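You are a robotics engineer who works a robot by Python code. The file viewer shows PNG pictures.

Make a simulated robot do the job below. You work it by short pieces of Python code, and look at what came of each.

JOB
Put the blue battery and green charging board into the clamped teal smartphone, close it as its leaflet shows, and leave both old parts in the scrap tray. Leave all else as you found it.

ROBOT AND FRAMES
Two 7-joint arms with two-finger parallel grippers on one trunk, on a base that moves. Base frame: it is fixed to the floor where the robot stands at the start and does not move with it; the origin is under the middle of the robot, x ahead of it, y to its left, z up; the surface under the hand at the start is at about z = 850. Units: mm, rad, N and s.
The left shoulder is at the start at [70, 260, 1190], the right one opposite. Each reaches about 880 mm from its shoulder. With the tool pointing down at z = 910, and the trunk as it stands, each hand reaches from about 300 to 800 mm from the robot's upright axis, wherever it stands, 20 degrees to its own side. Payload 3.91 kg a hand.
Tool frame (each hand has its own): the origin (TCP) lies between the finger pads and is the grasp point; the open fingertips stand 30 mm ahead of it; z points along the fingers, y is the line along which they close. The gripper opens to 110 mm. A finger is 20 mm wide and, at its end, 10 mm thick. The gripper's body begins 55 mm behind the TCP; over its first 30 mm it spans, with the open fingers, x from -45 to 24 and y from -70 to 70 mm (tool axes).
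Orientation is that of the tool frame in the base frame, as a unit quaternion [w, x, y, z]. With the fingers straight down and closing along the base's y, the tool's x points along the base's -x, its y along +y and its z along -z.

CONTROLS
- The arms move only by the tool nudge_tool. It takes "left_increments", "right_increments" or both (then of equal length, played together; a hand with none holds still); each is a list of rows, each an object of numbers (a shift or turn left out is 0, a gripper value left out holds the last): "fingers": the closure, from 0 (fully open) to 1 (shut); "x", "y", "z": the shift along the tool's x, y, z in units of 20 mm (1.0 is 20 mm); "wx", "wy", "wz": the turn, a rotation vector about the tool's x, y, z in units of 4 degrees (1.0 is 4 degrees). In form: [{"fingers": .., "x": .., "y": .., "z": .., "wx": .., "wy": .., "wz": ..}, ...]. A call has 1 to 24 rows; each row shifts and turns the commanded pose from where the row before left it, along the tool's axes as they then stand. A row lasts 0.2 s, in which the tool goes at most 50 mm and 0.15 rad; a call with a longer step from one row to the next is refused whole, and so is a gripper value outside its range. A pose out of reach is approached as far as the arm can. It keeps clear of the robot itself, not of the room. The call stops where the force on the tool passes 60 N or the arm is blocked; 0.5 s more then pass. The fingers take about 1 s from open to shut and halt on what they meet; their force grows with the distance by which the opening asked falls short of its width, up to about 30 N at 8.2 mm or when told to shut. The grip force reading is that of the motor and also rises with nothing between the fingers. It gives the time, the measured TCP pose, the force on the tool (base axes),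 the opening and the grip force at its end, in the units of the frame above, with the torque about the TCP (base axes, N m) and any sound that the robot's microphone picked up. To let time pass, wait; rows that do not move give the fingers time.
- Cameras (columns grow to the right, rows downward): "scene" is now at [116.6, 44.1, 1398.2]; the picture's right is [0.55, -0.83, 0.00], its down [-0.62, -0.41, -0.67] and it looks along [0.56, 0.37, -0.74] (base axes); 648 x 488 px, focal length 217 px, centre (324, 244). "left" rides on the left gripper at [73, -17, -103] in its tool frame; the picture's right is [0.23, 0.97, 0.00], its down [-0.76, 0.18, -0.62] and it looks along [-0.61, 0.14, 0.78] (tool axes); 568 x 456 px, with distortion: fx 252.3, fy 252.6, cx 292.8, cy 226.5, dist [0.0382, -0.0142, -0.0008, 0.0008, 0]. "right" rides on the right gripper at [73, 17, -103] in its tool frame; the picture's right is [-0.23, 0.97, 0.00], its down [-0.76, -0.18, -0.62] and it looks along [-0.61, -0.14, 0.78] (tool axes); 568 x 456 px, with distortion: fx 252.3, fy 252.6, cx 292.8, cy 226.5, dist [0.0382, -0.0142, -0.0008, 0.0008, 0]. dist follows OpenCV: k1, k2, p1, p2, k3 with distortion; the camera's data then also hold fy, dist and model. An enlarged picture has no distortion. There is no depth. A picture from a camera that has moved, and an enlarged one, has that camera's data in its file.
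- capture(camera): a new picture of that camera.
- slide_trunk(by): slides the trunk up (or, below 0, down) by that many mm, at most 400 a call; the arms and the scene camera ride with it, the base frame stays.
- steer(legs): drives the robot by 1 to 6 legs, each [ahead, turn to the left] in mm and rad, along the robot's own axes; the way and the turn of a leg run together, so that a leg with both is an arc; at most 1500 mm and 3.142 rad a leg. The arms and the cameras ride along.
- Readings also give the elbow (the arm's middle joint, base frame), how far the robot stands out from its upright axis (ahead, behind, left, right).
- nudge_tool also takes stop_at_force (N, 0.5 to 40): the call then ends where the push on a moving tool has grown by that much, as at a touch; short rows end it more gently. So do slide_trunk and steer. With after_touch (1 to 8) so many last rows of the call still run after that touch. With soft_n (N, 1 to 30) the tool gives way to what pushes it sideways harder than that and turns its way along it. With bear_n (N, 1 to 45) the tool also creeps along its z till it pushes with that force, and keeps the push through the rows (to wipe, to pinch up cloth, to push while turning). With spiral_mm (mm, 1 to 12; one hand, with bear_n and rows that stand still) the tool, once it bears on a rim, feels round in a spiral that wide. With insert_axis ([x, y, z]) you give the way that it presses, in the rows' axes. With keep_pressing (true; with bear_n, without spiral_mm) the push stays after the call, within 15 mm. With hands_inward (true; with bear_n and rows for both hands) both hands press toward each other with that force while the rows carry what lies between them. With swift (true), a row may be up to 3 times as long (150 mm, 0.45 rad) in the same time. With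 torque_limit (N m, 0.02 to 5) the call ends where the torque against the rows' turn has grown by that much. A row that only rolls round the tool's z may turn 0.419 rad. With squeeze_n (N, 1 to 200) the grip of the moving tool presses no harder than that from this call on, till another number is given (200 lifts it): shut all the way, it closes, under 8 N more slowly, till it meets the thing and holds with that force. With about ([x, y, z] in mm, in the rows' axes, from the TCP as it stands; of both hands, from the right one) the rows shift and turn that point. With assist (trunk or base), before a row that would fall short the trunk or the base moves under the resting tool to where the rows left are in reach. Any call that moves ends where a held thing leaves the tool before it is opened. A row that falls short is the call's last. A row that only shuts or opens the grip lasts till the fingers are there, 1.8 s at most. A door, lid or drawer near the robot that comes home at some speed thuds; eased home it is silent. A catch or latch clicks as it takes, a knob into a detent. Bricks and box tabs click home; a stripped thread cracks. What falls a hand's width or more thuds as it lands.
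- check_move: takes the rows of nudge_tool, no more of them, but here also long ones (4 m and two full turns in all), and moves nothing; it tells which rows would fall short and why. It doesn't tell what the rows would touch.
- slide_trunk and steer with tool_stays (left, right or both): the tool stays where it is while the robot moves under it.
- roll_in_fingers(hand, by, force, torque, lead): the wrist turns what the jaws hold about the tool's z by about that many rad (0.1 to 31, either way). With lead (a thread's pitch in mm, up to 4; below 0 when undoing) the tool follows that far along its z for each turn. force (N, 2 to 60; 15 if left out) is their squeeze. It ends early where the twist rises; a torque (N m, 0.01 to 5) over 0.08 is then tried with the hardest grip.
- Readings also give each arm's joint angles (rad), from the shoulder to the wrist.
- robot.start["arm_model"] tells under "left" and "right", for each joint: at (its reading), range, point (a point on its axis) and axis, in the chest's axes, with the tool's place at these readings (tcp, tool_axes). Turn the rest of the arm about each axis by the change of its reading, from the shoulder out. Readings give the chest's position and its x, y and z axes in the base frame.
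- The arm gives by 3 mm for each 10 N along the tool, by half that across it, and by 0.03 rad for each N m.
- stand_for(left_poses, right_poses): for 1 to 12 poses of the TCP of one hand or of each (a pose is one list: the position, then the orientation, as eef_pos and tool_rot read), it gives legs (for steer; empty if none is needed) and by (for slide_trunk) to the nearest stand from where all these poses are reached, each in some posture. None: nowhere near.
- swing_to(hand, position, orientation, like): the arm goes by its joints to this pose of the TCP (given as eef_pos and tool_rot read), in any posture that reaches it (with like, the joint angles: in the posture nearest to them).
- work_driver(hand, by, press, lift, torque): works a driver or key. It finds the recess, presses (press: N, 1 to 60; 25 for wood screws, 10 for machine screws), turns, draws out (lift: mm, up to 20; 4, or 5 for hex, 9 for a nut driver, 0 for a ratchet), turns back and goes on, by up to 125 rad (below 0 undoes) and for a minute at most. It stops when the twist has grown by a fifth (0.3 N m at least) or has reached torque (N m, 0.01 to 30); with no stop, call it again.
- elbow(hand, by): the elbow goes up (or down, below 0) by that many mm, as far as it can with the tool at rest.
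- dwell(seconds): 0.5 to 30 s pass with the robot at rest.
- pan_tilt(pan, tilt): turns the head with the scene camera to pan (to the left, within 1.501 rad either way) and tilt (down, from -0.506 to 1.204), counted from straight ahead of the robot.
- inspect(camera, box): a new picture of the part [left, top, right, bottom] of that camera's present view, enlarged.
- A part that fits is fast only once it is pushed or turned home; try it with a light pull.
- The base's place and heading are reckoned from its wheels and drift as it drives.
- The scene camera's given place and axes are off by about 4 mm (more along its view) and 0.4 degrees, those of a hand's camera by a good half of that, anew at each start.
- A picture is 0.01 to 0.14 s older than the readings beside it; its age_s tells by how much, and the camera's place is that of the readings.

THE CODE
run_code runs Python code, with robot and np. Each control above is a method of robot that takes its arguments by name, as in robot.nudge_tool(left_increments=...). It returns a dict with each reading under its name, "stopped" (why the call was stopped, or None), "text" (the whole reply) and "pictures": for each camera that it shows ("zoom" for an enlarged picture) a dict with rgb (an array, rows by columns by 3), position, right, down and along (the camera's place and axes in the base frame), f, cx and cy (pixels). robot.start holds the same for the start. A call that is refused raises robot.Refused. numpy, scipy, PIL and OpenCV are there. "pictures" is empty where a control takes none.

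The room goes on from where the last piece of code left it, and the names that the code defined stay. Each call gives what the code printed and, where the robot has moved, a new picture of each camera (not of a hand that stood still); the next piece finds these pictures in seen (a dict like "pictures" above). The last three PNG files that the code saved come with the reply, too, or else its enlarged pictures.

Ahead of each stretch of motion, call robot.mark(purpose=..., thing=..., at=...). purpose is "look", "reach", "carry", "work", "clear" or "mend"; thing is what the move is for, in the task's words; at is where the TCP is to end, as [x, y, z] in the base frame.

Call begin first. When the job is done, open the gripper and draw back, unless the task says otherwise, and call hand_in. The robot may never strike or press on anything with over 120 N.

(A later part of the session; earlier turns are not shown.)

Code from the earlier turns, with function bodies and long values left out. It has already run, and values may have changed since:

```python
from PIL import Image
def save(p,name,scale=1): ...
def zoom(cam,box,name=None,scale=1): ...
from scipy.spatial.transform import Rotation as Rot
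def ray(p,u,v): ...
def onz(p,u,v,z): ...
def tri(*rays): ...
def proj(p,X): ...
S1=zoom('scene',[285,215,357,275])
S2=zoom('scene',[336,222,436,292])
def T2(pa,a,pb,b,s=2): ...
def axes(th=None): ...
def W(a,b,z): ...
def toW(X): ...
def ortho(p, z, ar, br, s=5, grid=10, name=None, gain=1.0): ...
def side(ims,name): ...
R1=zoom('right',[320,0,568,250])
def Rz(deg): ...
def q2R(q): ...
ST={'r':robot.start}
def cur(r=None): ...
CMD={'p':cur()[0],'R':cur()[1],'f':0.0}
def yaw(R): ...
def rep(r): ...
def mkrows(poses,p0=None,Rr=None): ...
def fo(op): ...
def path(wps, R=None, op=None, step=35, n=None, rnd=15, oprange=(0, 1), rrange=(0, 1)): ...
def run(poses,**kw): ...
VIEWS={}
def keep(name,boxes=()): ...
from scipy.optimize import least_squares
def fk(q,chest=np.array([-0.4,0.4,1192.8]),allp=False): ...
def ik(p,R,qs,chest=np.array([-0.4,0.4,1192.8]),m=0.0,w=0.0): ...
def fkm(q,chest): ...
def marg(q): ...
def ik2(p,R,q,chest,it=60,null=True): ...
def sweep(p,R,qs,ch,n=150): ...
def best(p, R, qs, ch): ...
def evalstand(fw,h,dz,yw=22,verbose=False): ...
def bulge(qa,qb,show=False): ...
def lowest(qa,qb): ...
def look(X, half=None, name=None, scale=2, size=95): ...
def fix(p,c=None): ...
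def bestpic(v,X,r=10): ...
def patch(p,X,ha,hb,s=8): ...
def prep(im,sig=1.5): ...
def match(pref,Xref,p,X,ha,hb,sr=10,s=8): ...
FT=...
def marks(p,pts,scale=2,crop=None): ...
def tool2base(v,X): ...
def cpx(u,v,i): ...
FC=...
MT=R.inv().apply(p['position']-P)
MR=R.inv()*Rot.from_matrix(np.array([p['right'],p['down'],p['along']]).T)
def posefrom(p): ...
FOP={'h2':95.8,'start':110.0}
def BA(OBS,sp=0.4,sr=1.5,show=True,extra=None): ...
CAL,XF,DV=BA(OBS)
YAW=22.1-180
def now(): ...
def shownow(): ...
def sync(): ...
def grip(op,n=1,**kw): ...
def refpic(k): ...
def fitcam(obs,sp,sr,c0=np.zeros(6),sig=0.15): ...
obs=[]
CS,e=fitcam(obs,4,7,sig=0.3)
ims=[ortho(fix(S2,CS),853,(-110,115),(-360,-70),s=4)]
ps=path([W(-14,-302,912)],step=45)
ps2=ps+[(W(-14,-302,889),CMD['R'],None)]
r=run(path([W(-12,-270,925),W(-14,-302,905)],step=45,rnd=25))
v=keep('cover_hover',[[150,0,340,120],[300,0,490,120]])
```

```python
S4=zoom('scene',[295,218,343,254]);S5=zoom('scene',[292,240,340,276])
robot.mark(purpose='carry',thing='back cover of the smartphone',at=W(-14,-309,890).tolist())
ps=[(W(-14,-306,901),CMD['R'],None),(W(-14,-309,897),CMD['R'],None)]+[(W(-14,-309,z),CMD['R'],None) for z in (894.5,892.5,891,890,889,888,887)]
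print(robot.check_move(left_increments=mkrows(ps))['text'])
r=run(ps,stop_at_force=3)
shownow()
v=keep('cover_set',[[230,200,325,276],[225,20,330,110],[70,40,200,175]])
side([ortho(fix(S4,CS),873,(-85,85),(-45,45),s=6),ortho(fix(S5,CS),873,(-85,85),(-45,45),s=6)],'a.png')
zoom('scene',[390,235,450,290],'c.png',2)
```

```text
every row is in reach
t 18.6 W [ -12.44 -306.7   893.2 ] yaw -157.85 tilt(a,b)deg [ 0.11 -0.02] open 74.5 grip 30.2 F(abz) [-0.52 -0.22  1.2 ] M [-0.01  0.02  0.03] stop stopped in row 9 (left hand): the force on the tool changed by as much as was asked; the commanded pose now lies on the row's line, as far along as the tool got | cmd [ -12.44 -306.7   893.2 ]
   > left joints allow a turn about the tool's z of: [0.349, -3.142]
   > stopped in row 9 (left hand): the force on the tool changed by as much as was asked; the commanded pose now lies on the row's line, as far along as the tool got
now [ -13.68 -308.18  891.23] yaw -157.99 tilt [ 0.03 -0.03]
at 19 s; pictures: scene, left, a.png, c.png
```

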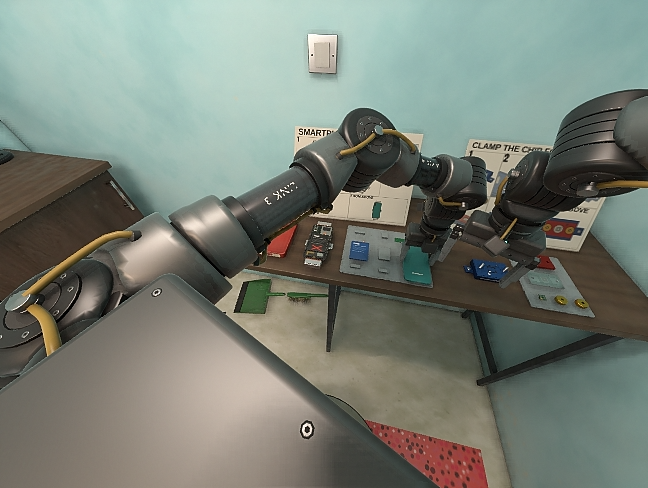

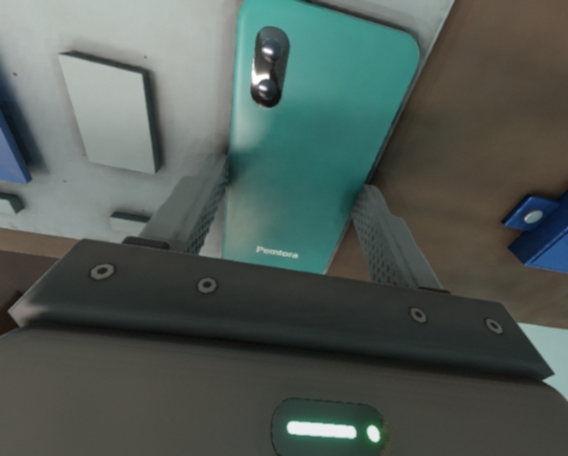

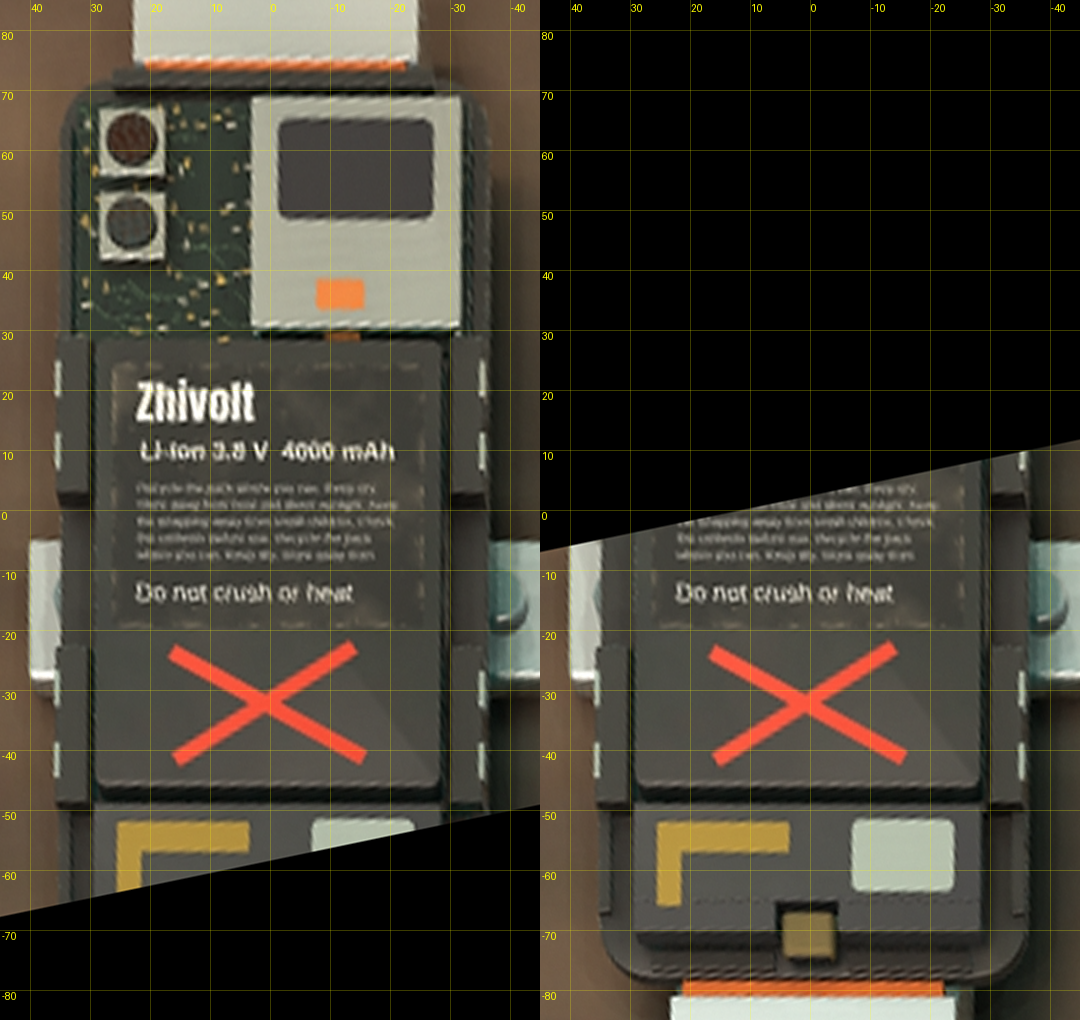

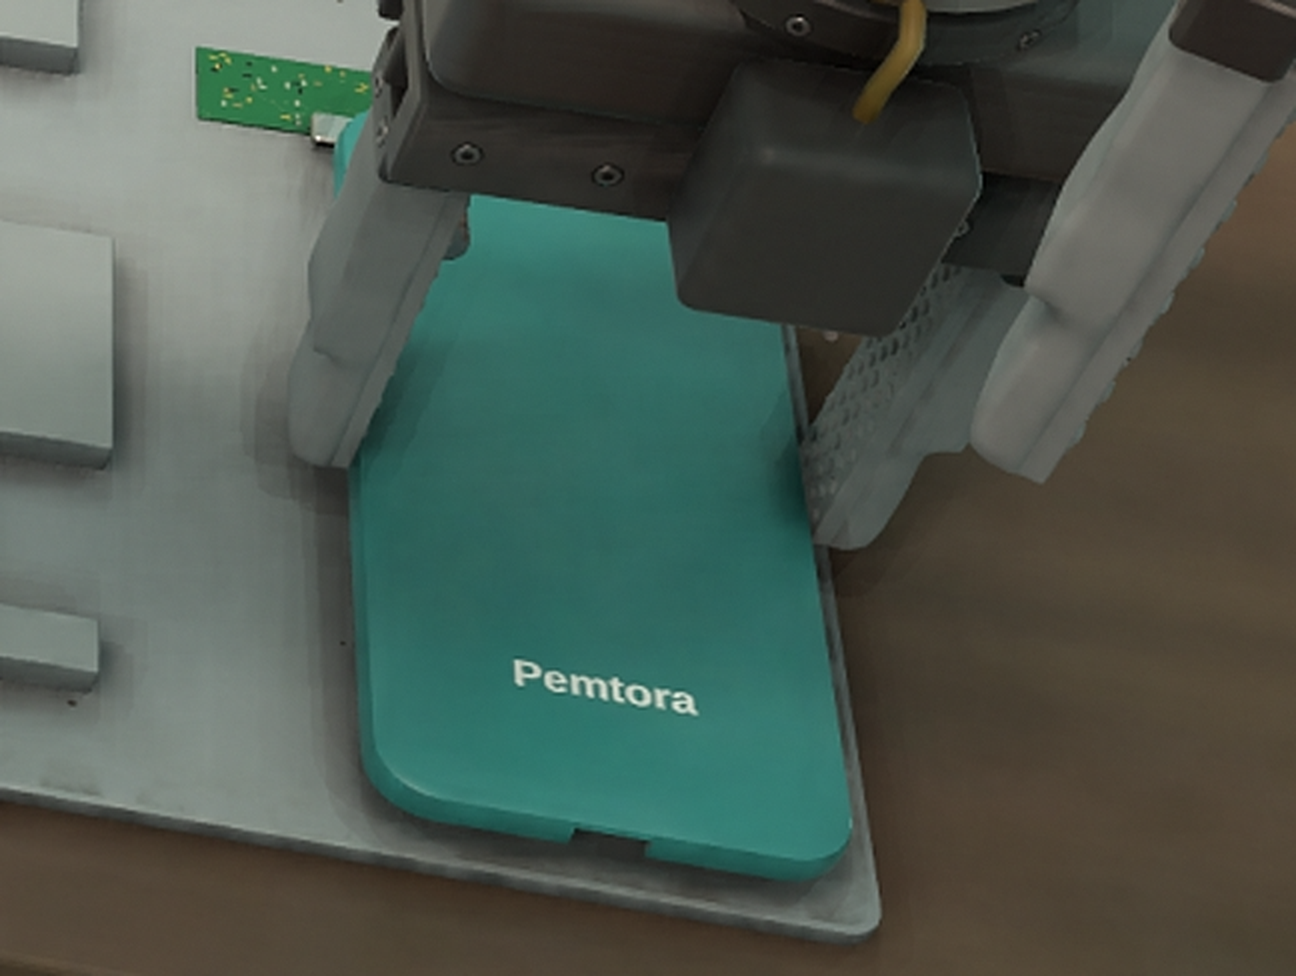

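```python
CMD['p'],CMD['R']=W(-14,-309,891.3),Rz(YAW)
COVER_SET=CMD['p'].copy()
robot.mark(purpose='clear',thing='back cover of the smartphone',at=W(-14,-309,915).tolist())
r=grip(86)
v=keep('cover_rel',[[230,200,325,276],[225,20,330,110],[70,40,200,175]])
robot.mark(purpose='reach',thing='shield over the battery plug',at=W(50,-14,925).tolist())
ps=path([W(-14,-305,925),W(45,-40,935),W(50,-14,922)],op=41,step=45,rnd=20,oprange=(0.3,0.9))
print(robot.check_move(left_increments=mkrows(ps))['text'])
r=run(ps);shownow()
v=keep('s1',[[200,100,390,252],[245,130,340,206],[200,150,295,226],[230,190,325,266],[400,130,568,265]])
save(v['z'][0],'a.png',2)
ortho(fix(v['z'][0]),874,(0,95),(-50,45),s=10,name='b.png')
zoom('scene',[380,230,452,290],'c.png',2)
```

```text
t 19.6 W [ -12.04 -306.75  892.9 ] yaw -157.85 tilt(a,b)deg [ 0.11 -0.02] open 85.6 grip 0.0 F(abz) [-1.    0.19  0.9 ] M [ 0.01  0.03 -0.01] stop None | cmd [ -14.  -309.   891.3]
   > left joints allow a turn about the tool's z of: [0.349, -3.142]
every row is in reach
t 22.1 W [ 50.94 -13.18 922.2 ] yaw -157.99 tilt(a,b)deg [-0.52 -0.25] open 40.7 grip 0.1 F(abz) [ 0.78  0.33 -0.4 ] M [ 0.03 -0.    0.01] stop None | cmd [ 50. -14. 922.]
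   > left joints allow a turn about the tool's z of: [2.793, -3.316]
now [ 49.76 -13.83 922.53] yaw -158.08 tilt [-0.3  -0.25]
at 22 s; pictures: scene, left, a.png, b.png, c.png
```

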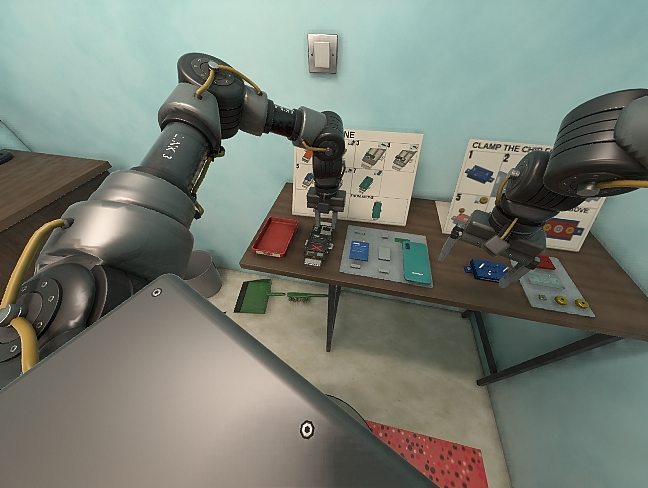

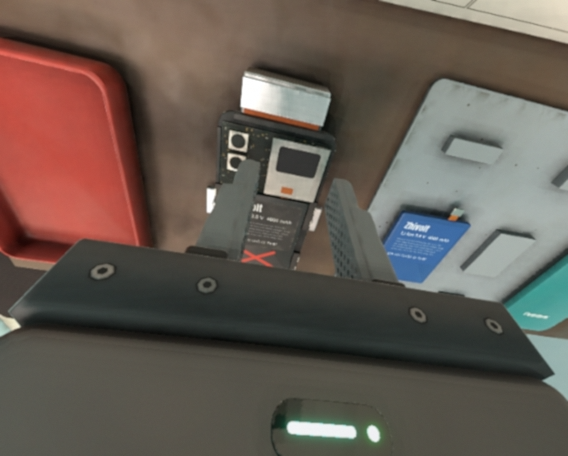

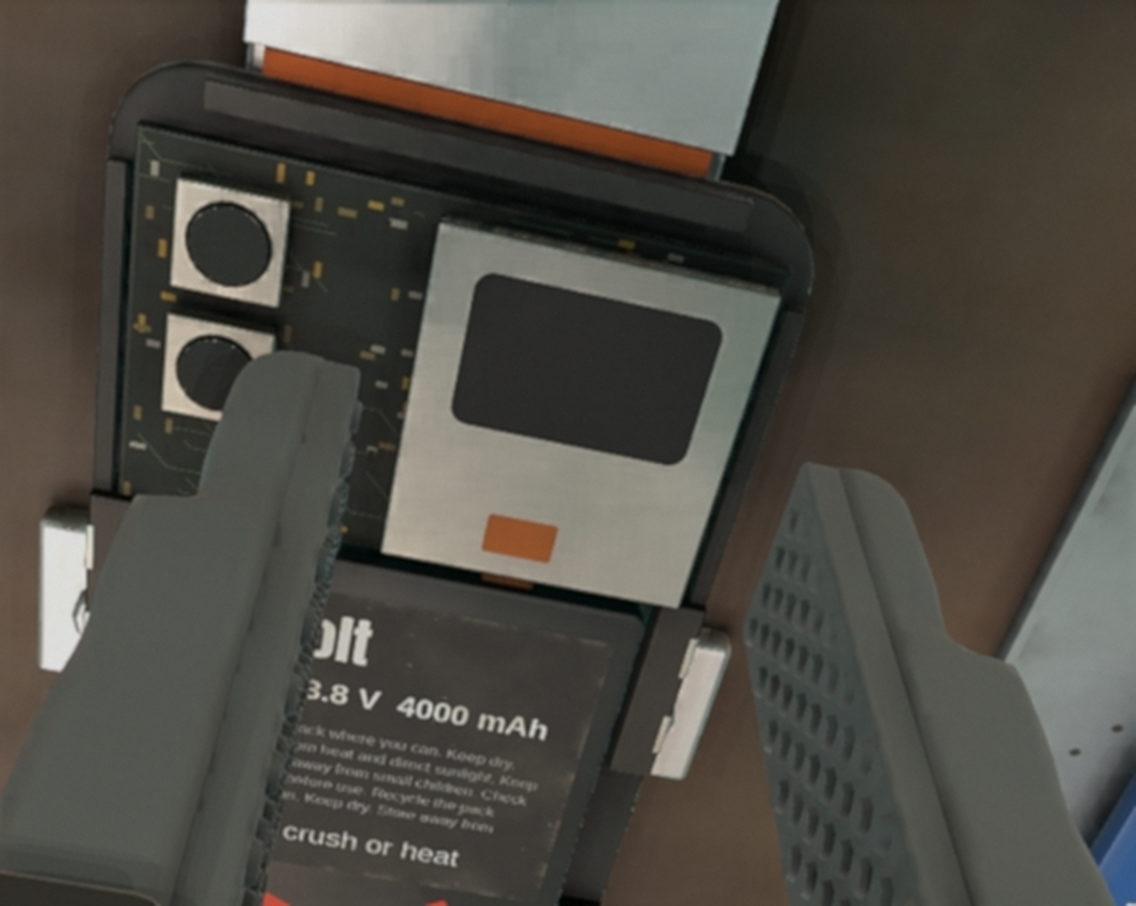

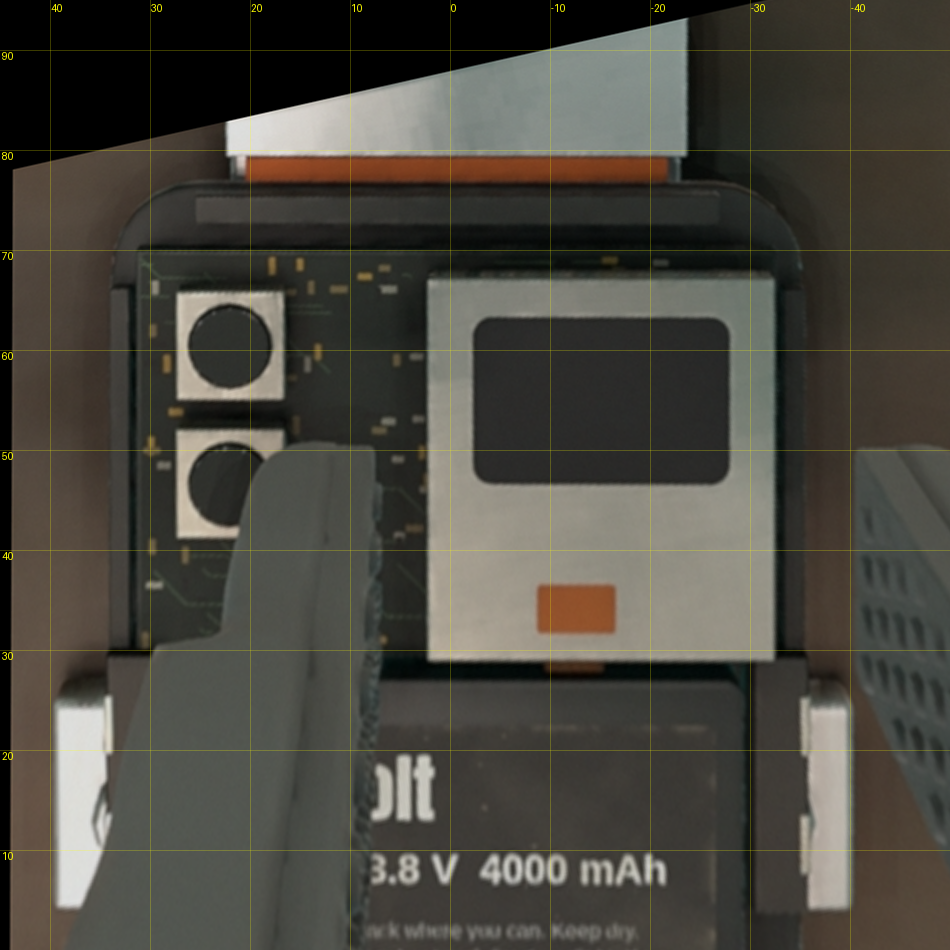

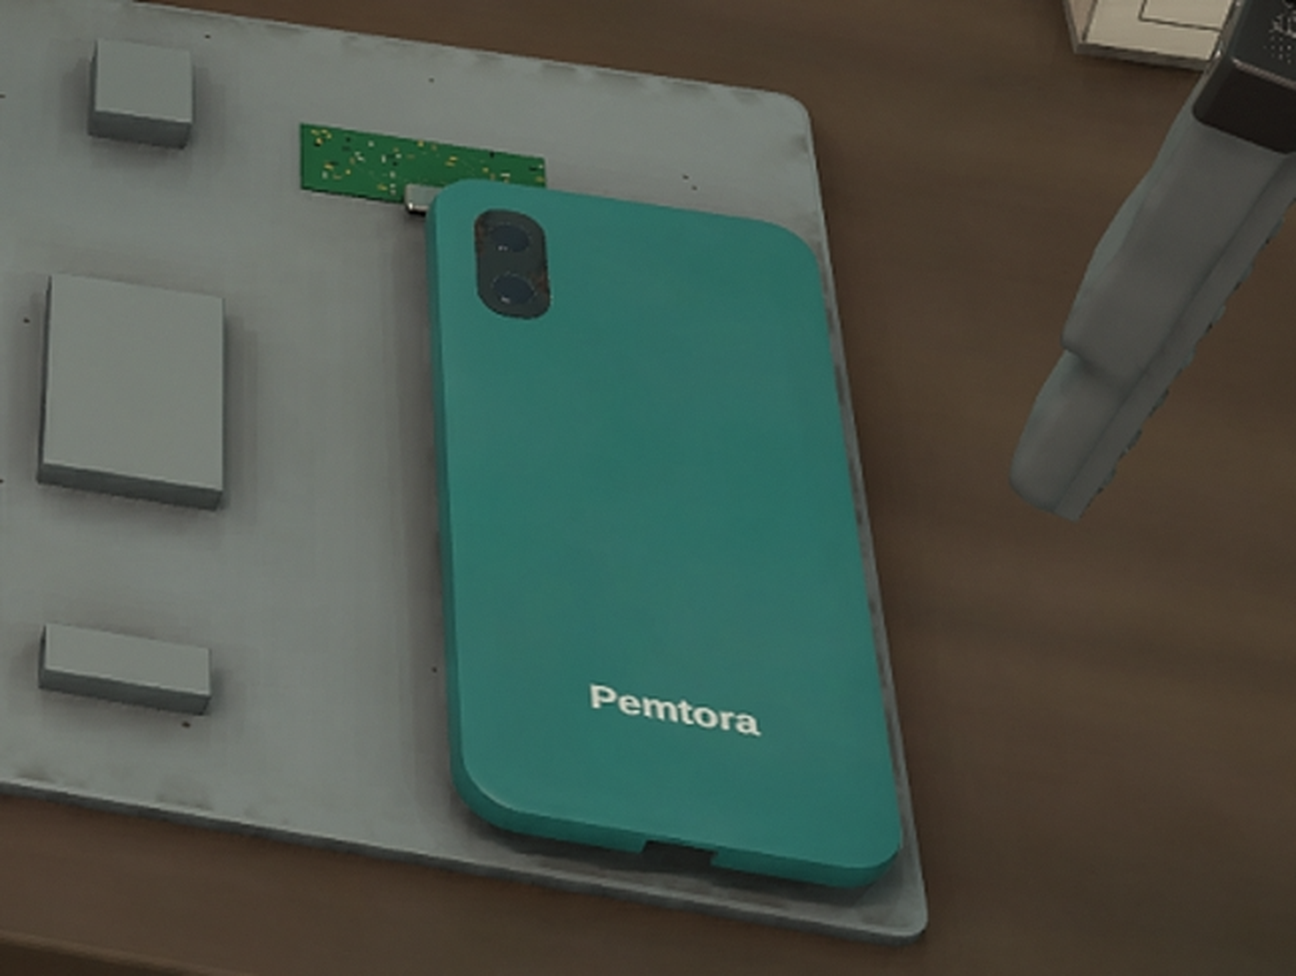

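```python
from scipy.sparse import lil_matrix
VIEWS['S0']=dict(full=robot.start['pictures']['scene'],z=[S1,S2],cam='S')
VIEWS['S1']=dict(full=S4,z=[S4,S5],cam='S')
VIEWS['R0']=dict(full=robot.start['pictures']['right'],z=[R1],cam='R')
VIEWS['s1']['z']+=[zoom('left',b) for b in([225,55,340,147],[380,190,475,266],[420,70,568,190],[190,110,285,186])]
CC={'L':CAL.copy(),'S':CS.copy(),'R':np.zeros(6)}
DV={k:DV.get(k,np.zeros(6)) for k in VIEWS}
def camof(vn): return VIEWS[vn].get('cam','L')
def vp(vn,p): return fix(p,CC[camof(vn)]+DV.setdefault(vn,np.zeros(6)))
def pics(vn): return [vp(vn,p) for p in VIEWS[vn]['z']+[VIEWS[vn]['full']]]
def bp(vn,X,r=6):
    c=[];A,B=axes()
    for p in pics(vn):
        pts=np.array([X+s*r*A+t*r*B for s in(-1,1) for t in(-1,1)]);uv=proj(p,pts);h,w=p['rgb'].shape[:2]
        if ((pts-p['position'])@p['along']>20).all() and (uv>0).all() and (uv[:,0]<w).all() and (uv[:,1]<h).all(): c.append(p)
    return max(c,key=lambda p:p['f']) if c else None
LM={};OB={}
def camdir(p,X):
    d=np.array([p['right'],p['down'],p['along']])@(X-p['position']);return d/np.linalg.norm(d)
def addlm(k,vn,X,ha,hb):
    p=bp(vn,X,max(ha,hb));LM[k]=dict(X=X.copy(),vn=vn,ha=ha,hb=hb);OB[(k,vn)]=camdir(p,X)
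def refX(k):
    L=LM[k];p=vp(L['vn'],VIEWS[L['vn']]['full']);d=OB[(k,L['vn'])]@np.array([p['right'],p['down'],p['along']]);o=p['position']
    return o+d*(L['X'][2]-o[2])/d[2]
def observe(vn,ks,sr=4,thr=0.6,show=True):
    out=[]
    for k in ks:
        L=LM[k]
        if L['vn']==vn: continue
        Xr=refX(k);r_=max(L['ha'],L['hb']);pr=bp(L['vn'],Xr,r_);p=bp(vn,L['X'],r_)
        if p is None or pr is None: continue
        Y,sc=match(pr,Xr,p,L['X'],L['ha'],L['hb'],sr=sr);d=toW(Y)-toW(L['X'])
        ok=sc>thr and np.abs(d).max()<sr-0.2
        if ok: OB[(k,vn)]=camdir(p,Y)
        else: OB.pop((k,vn),None)
        out.append('%s(%.2f,%.2f|%.2f%s)'%(k,d[0],d[1],sc,'' if ok else ' X'))
    if show: print(vn,' '.join(out))
def nominal(vn):
    p=VIEWS[vn]['full'];M=Rot.from_matrix(np.array([p['right'],p['down'],p['along']],float).T).as_matrix();return np.array(p['position'],float),M
def GBA(show=True):
    global CAL
    ks=[k for k in LM if sum(o[0]==k for o in OB)>=2];obs=[o for o in OB if o[0] in ks];vs=sorted({o[1] for o in obs});cs=['L','S','R']
    ik_=np.array([ks.index(o[0]) for o in obs]);iv=np.array([vs.index(o[1]) for o in obs]);ic=np.array([cs.index(camof(v)) for v in vs])
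    Dn=np.array([OB[o] for o in obs]);Pn=np.array([nominal(v)[0] for v in vs]);Mn=np.array([nominal(v)[1] for v in vs])
    sig=np.array([0.08 if camof(o[1])=='L' else 0.2 for o in obs]);nk=3*len(ks)
    sv=np.array([[.7,.7,.7,2,2,2] if camof(v)!='S' else [.5,.5,.5,.7,.7,.7] for v in vs])
    sc=np.array([[2.5]*3+[4.5]*3,[4]*3+[7]*3,[2.5]*3+[4.5]*3])
    fd=[];
    for vn,p,s,xx,uv in FC:
        o,d=ray(p,*uv);fd.append(np.array([p['right'],p['down'],p['along']])@d)
    fd=np.array(fd);fs=np.array([[np.sign(f[3]),f[2],FOP[f[0]]/2] for f in FC]);MRm=MR.as_matrix()
    def res(x):
        C=x[:18].reshape(3,6);w,dl,zt=x[18:21];X=x[21:21+nk].reshape(-1,3);D=x[21+nk:].reshape(-1,6)
        c=C[ic]+D;P=Pn+np.einsum('vij,vj->vi',Mn,c[:,:3]);M=Mn@Rot.from_rotvec(c[:,3:]/1000).as_matrix()
        d=np.einsum('oij,oj->oi',M[iv],Dn);e=X[ik_]-P[iv];r1=(e-d*(e*d).sum(1)[:,None])/sig[:,None]
        o=MT+MRm@C[0,:3];d=fd@(MRm@Rot.from_rotvec(C[0,3:]/1000).as_matrix()).T
        e=np.c_[fs[:,0]*w,fs[:,1]*(fs[:,2]+dl),np.full(len(fs),zt)]-o;r2=(e-d*(e*d).sum(1)[:,None])/0.25
        return np.r_[r1.ravel(),r2.ravel(),(C/sc).ravel(),(D/sv).ravel(),(w-9.7)/0.4,(dl-0.3)/0.4,(zt-29.8)/0.4]
    x0=np.r_[np.concatenate([CC[c] for c in cs]),9.6,0.4,29.8,np.concatenate([LM[k]['X'] for k in ks]),np.concatenate([DV[v] for v in vs])]
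    s=least_squares(res,x0,loss='soft_l1',f_scale=2.5,max_nfev=40);x=s.x
    for i,c in enumerate(cs): CC[c]=x[6*i:6*i+6]
    CAL=CC['L'];sd=np.sqrt(np.diag(np.linalg.inv(s.jac.T@s.jac)))
    for i,k in enumerate(ks): LM[k]['X']=x[21+3*i:24+3*i]
    for i,v in enumerate(vs): DV[v]=x[21+nk+6*i:27+nk+6*i]
    e=np.linalg.norm(s.fun[:3*len(obs)].reshape(-1,3),axis=1)*sig
    print('cal',CAL,x[18:21],'rms %.3f'%np.sqrt(np.mean(e**2)),'worst',[(obs[i],round(e[i],2)) for i in np.argsort(-e)[:4]])
    if show:
        for i,k in enumerate(ks):
            if show is True or k in show: print('  ',k,toW(LM[k]['X']),'sdz %.2f'%sd[23+3*i],'n',int((ik_==i).sum()))
def tpose(vn):
    # tool pose of a view, corrected by the landmarks
    return posefrom(fix(VIEWS[vn]['full'],DV[vn]))
def showpose(vn):
    P,R=tpose(vn);m=R.as_matrix();A,B=axes();print(vn,'tcp',toW(P),'tip',toW(P+R.apply([0,0,30])),'yaw %.2f'%yaw(R),'tilt',np.degrees([m[:,2]@A,m[:,2]@B]));return P,R
for k in XF: addlm(k,'h1',XF[k],*FT[k][1:])
for k,(a,b,z,ha,hb) in dict(cam1=(60.5,22,873.5,6.5,6.5),sh_or=(34,-12.6,874,4,5.5),sh_bl=(62,-4,874,4,4),sh_br=(48,-26,874,4,4),omah=(8,-13,873,2.5,10),ocrush=(-15,-6,873,2.5,8),pcb1=(66,10,870,3.5,6),clipR=(17,-35.5,873,9,2)).items(): addlm(k,'s1',W(a,b,z),ha,hb)
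for k,(a,b,ha,hb) in dict(sp1=(105,-109.5,2.5,2.5),sp2=(78,-167,2.5,2.5),sp3=(70.5,-144,2.5,2.5),sp4=(52,-115,2.5,2.5),sp5=(79.3,-184,2.5,2.5)).items(): addlm(k,'h2',W(a,b,853),ha,hb)
cov=['Pe','ra','bump'];bat=['zh','mah','do','heat'];spk=['specks','sp1','sp2','sp3','sp4','sp5'];inn=['cam1','sh_or','sh_bl','sh_br','omah','ocrush','pcb1','clipR']
for vn in ('start','h1','h2','h3','cover_grip','S0'): observe(vn,cov+bat+spk)
observe('s1',bat+spk);observe('S1',inn);observe('R0',bat+spk,sr=8)
GBA()
```

```text
start Pe(-0.04,-0.05|0.99) ra(-0.04,-0.03|0.99) bump(-0.03,0.02|0.55 X) zh(-0.09,0.06|0.98) mah(-0.08,0.05|0.99) do(-0.07,0.05|0.98) heat(-0.06,0.06|0.98) specks(-0.06,0.04|0.97) sp1(2.95,3.53|0.51 X) sp2(-0.84,-2.25|0.48 X) sp3(1.39,0.55|0.41 X) sp4(-2.55,3.90|0.41 X) sp5(1.77,-3.48|0.36 X)
h1 sp1(0.14,-2.58|0.65) sp2(-0.33,-0.09|0.99) sp3(-0.23,-0.13|0.93) sp4(-0.10,-0.15|0.98) sp5(-0.42,-0.04|0.95)
h2 Pe(-0.02,-0.06|0.98) ra(-0.03,-0.03|0.99) bump(-0.15,0.25|0.25 X) zh(-0.03,0.12|0.99) mah(-0.04,0.03|0.98) do(-0.07,-0.01|0.98) heat(-0.09,-0.05|0.98) specks(-0.05,0.01|0.97)
h3 Pe(-0.83,-0.14|0.99) ra(-0.92,-0.07|0.99) bump(0.84,-0.08|0.23 X) zh(-1.59,-0.01|1.00) mah(-1.68,-0.13|0.97) do(-1.53,-0.05|0.71) heat(-1.76,-0.20|0.76) specks(-1.51,-0.05|0.97) sp4(-1.58,-0.19|0.99)
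cover_grip Pe(-0.17,-1.60|0.99) ra(-0.26,-1.52|1.00) bump(1.44,-1.53|0.20 X) zh(-0.94,-1.30|0.99) mah(-1.01,-1.40|0.97) do(-0.88,-1.42|0.73) heat(-1.00,-1.42|0.97) specks(-0.82,-1.34|0.87) sp4(-0.96,-1.47|0.90)
S0 Pe(0.01,0.12|0.97) ra(0.01,0.13|0.96) bump(-0.23,-0.17|0.59 X) zh(-0.13,-0.03|0.96) mah(-0.05,-0.02|0.94) do(-0.05,0.03|0.92) heat(0.04,0.05|0.88) specks(-0.21,-0.08|0.95) sp1(-0.33,-0.65|0.85) sp2(-0.59,-0.57|0.97) sp3(-0.56,-0.51|0.92) sp4(-0.29,-0.42|0.98) sp5(-0.89,-0.64|0.95)
s1 zh(-1.26,-0.67|0.99) mah(-1.41,-0.81|0.96) do(-1.22,-0.65|0.97) heat(-1.41,-0.76|0.97) specks(-1.13,-0.79|0.64) sp1(-1.15,-1.09|0.86) sp2(-1.34,-1.13|1.00) sp3(-1.31,-1.03|0.89) sp4(-1.15,-0.89|0.99) sp5(-1.40,-1.20|0.99)
S1 cam1(0.65,0.82|0.89) sh_or(0.95,0.78|0.95) sh_bl(0.86,0.74|0.95) sh_br(0.90,0.65|0.97) omah(2.51,1.12|0.93) ocrush(2.54,1.15|0.90) pcb1(2.61,1.00|0.79) clipR(2.15,-2.80|0.58 X)
R0 mah(0.87,-4.10|0.97) heat(0.99,-4.00|0.97) sp2(0.19,-4.80|0.96) sp3(0.29,-4.86|0.90) sp5(0.07,-4.79|0.90)
cal [ 0.28  0.38  4.   -0.1  -4.93  4.71] [ 9.65  0.82 29.71] rms 0.193 worst [(('sp1', 'h1'), np.float64(1.75)), (('sp1', 'S0'), np.float64(0.17)), (('sp1', 'h2'), np.float64(0.15)), (('sp5', 'S0'), np.float64(0.12))]
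   Pe [-49.97   8.75 875.69] sdz 0.79 n 6
   do [ -12.25 -117.37  864.45] sdz 0.84 n 7
   heat [ -12.38 -140.12  864.48] sdz 0.85 n 8
   mah [  10.39 -142.2   864.49] sdz 0.86 n 8
   ra [-50.05  -8.32 875.69] sdz 0.80 n 6
   specks [   6.84 -100.71  853.06] sdz 0.86 n 7
   zh [  18.41 -121.41  864.49] sdz 0.85 n 7
   cam1 [ 60.82  22.32 873.57] sdz 1.11 n 2
   sh_or [ 34.29 -12.47 874.34] sdz 1.04 n 2
   sh_bl [ 62.4   -3.89 874.24] sdz 1.11 n 2
   sh_br [ 48.35 -25.97 874.29] sdz 1.06 n 2
   omah [  8.88 -12.72 874.29] sdz 1.00 n 2
   ocrush [-14.12  -5.68 874.28] sdz 0.97 n 2
   pcb1 [ 66.88  10.15 871.46] sdz 1.14 n 2
   sp1 [ 104.38 -110.79  853.32] sdz 0.93 n 4
   sp2 [  77.05 -168.14  853.1 ] sdz 0.92 n 5
   sp3 [  69.61 -145.07  853.09] sdz 0.91 n 5
   sp4 [  51.2  -115.97  853.07] sdz 0.88 n 6
   sp5 [  78.29 -185.19  853.07] sdz 0.92 n 5
at 22 s; pictures: 128_zoom.png, 129_zoom.png, 130_zoom.png
```

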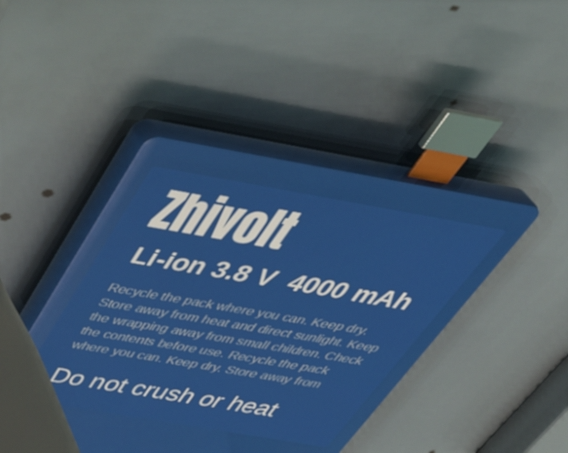

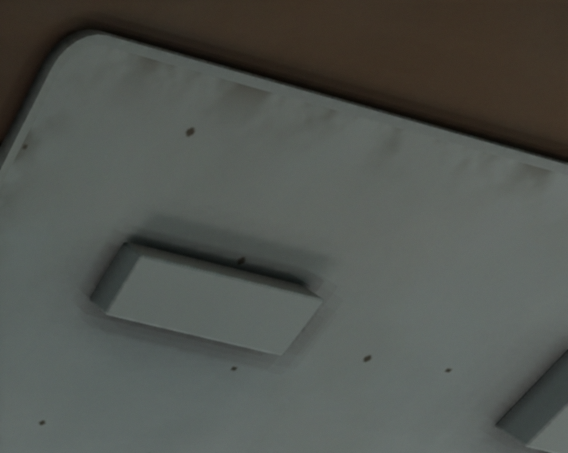

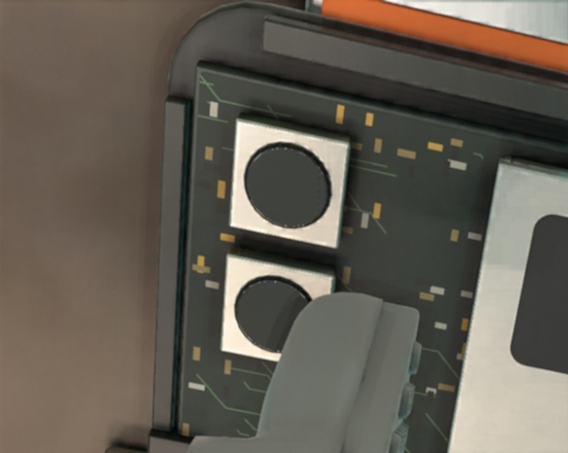

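```python
OB.pop(('sp1','h1'));GBA(['sh_or','pcb1','specks','Pe'])
showpose('s1');showpose('cover_grip');showpose('h3')
side([ortho(bp('s1',W(50,-15,874),20),LM['sh_or']['X'][2],(22,78),(-40,20),s=12,grid=5,gain=1.3),ortho(vp('S1',S4),LM['sh_or']['X'][2],(22,78),(-40,20),s=12,grid=5,gain=1.3)],'a.png')
im=Image.fromarray((255*(VIEWS['s1']['z'][1]['rgb']/255.)**0.6).astype(np.uint8)).resize((1136,906),Image.BICUBIC);im.save('b.png')
```

```text
cal [-0.02  0.1   3.85 -1.99 -3.22  5.1 ] [ 9.66  0.87 29.73] rms 0.025 worst [(('heat', 'S0'), np.float64(0.08)), (('sp5', 'S0'), np.float64(0.08)), (('specks', 'S0'), np.float64(0.06)), (('specks', 's1'), np.float64(0.06))]
   Pe [-49.87   8.65 875.75] sdz 0.79 n 6
   specks [   6.96 -100.81  853.15] sdz 0.86 n 7
   sh_or [ 34.3  -12.44 874.19] sdz 1.04 n 2
   pcb1 [ 66.89  10.24 871.28] sdz 1.13 n 2
s1 tcp [ 50.08 -13.76 922.6 ] tip [ 49.89 -13.86 892.6 ] yaw -158.02 tilt [-0.36 -0.2 ]
cover_grip tcp [  0.46  -0.56 900.79] tip [  0.51  -0.62 870.79] yaw -158.10 tilt [ 0.09 -0.11]
h3 tcp [ -0.08  -1.24 916.48] tip [ -0.01  -1.26 886.48] yaw -157.95 tilt [ 0.14 -0.03]
at 22 s; pictures: a.png, b.png
```

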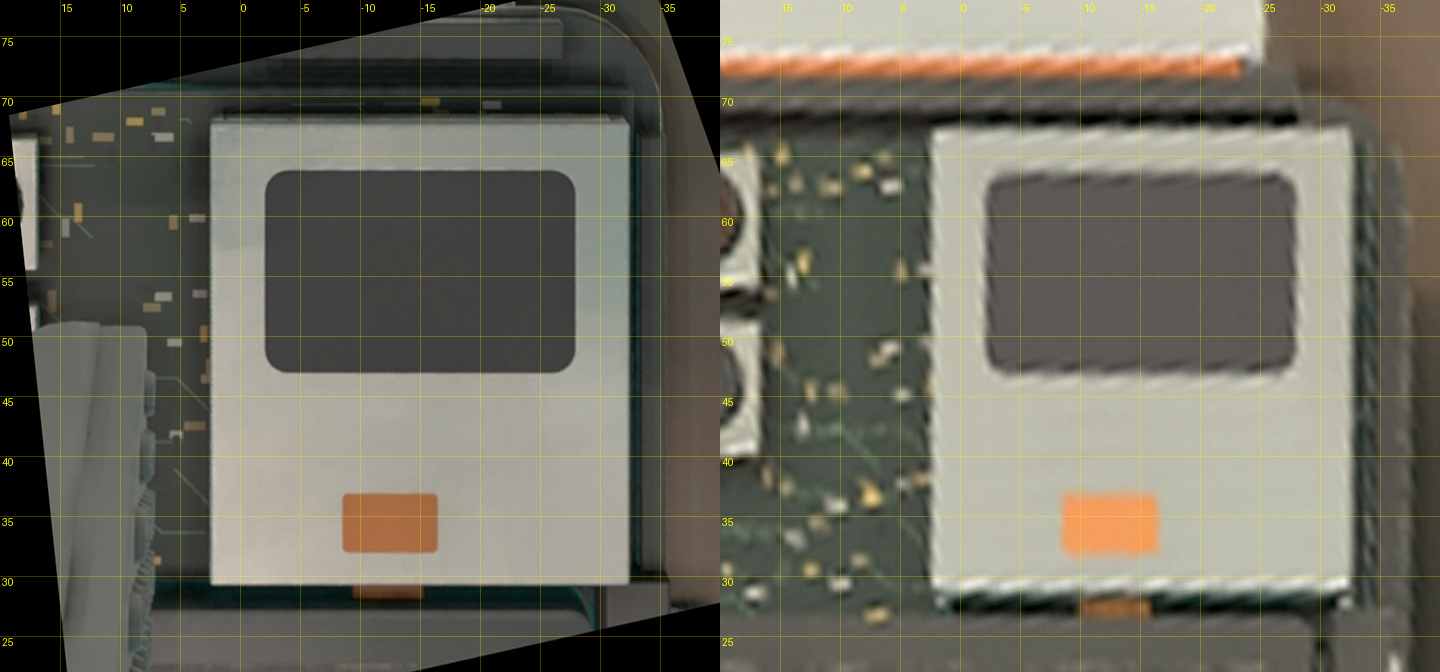

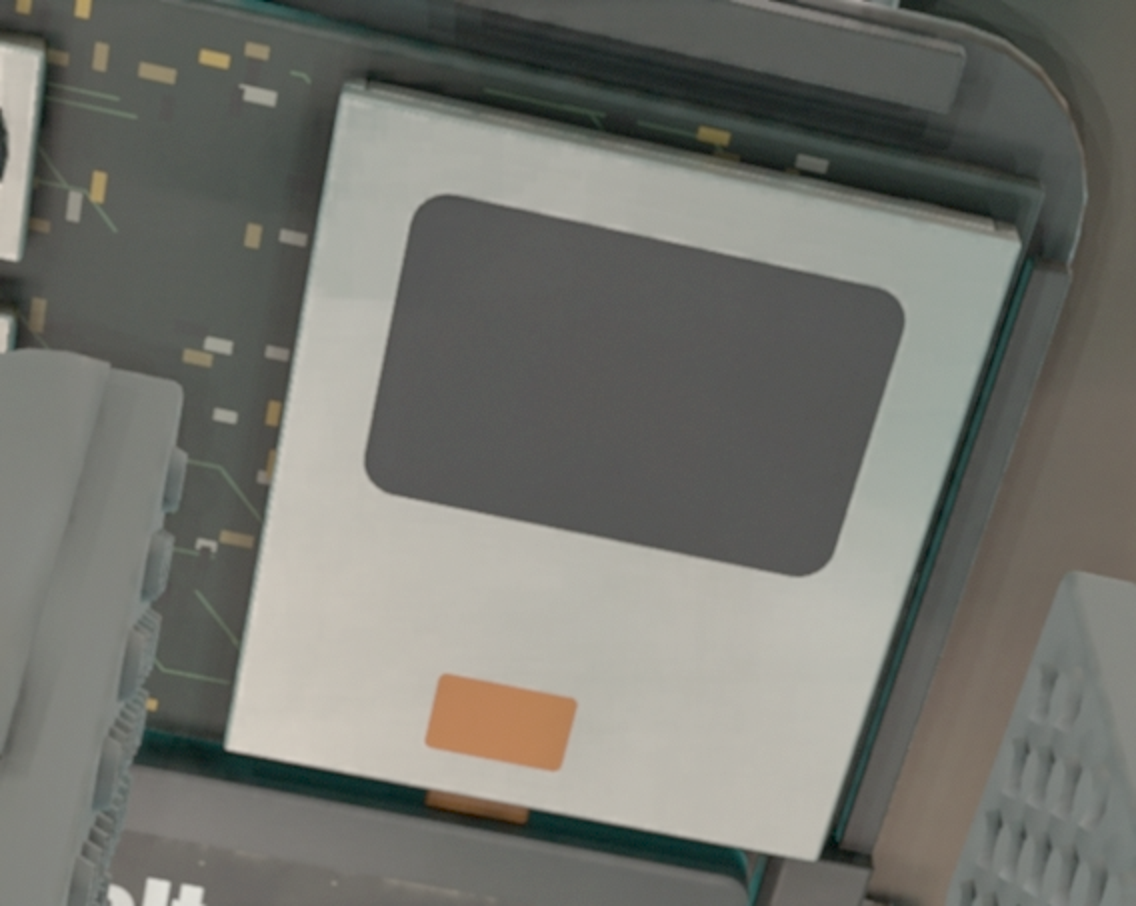

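```python
for k,(a,b,z,ha,hb) in dict(pcb2=(57,29,871.3,9,1.8),pcb3=(67.5,15,871.3,2.5,4),pcb4=(38,28,871.3,4,3)).items(): addlm(k,'s1',W(a,b,z),ha,hb)
observe('S1',['pcb2','pcb3','pcb4'])
def loc(vn,ks,sr=4,thr=0.7,show=True):
    # fit this view's pose to the fixed landmarks
    DV.setdefault(vn,np.zeros(6));observe(vn,ks,sr=sr,thr=thr,show=show)
    use=[k for k in ks if (k,vn) in OB];Pn,Mn=nominal(vn);Dn=np.array([OB[(k,vn)] for k in use]);X=np.array([LM[k]['X'] for k in use])
    def res(D):
        c=CC['L']+D;P=Pn+Mn@c[:3];d=Dn@(Mn@Rot.from_rotvec(c[3:]/1000).as_matrix()).T;e=X-P
        return np.r_[((e-d*(e*d).sum(1)[:,None])/0.08).ravel(),D/np.array([.8,.8,.8,2,2,2])]
    s=least_squares(res,DV[vn],loss='soft_l1',f_scale=2);DV[vn]=s.x
    print('  n',len(use),'res',np.round(np.linalg.norm(s.fun[:-6].reshape(-1,3),axis=1)*0.08,2));return showpose(vn)
def rebase(vn): CMD['p'],CMD['R']=tpose(vn)
def settle(r,line):
    # after a stop the command lies on the planned line
    if r['stopped']: CMD['p']=np.r_[line[0][:2],(CMD['p'][2]+now()[0][2])/2];CMD['R']=line[1]
rebase('s1')
T=W(48.5,-14.95,902.3)
robot.mark(purpose='reach',thing='shield over the battery plug',at=T.tolist())
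ps=[(CMD['p']*0.3+T*0.7,Rz(YAW),None),(T,Rz(YAW),None)]
ps=[(np.r_[T[:2],z],Rz(YAW),None) for z in (917,911,907,904,902.3)]
r=run(ps,stop_at_force=3);settle(r,ps[-1])
v=keep('s2',[[180,90,370,242],[200,100,295,176],[255,130,350,206],[410,190,505,266],[440,80,568,200]])
loc('s2',['cam1','sh_or','sh_bl','sh_br','omah','pcb1','pcb2','pcb3']+bat+spk)
save(v['z'][0],'a.png',2);zoom('scene',[305,212,341,239],'b.png',2)
```

```text
S1 pcb2(2.92,0.21|0.80) pcb3(-0.70,3.86|0.40 X) pcb4(2.88,0.22|0.81)
t 23.5 W [ 50.22 -13.64 902.5 ] yaw -157.99 tilt(a,b)deg [ 0.11 -0.02] open 40.7 grip 0.1 F(abz) [-0.61  0.36  0.4 ] M [ 0.    0.   -0.01] stop None | cmd [ 48.5  -14.95 902.3 ]
   > left joints allow a turn about the tool's z of: [2.793, -3.316]
s2 cam1(-0.09,-0.50|0.98) sh_or(-0.31,-0.72|0.99) sh_bl(-0.08,-0.66|0.99) sh_br(-0.19,-0.73|0.99) omah(-0.59,-0.80|0.68 X) pcb1(-0.04,-0.58|0.98) pcb2(-0.20,-0.45|0.99) pcb3(-0.09,-0.56|0.98) zh(-0.47,-1.45|0.67 X) mah(-0.53,-1.60|0.76) do(-0.68,-1.36|0.61 X) heat(-0.69,-1.69|0.71) specks(-0.51,-1.22|0.74) sp1(0.11,-1.16|0.86) sp2(-0.04,-1.51|1.00) sp3(-0.09,-1.39|0.90) sp4(-0.18,-1.25|0.99) sp5(-0.05,-1.63|0.99)
  n 15 res [0.03 0.02 0.03 0.04 0.04 0.06 0.02 0.02 0.07 0.03 0.01 0.02 0.02 0.01
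 0.02]
s2 tcp [ 48.89 -14.12 901.83] tip [ 48.96 -14.12 871.83] yaw -158.01 tilt [ 0.13 -0.01]
at 24 s; pictures: scene, left, a.png, b.png
```

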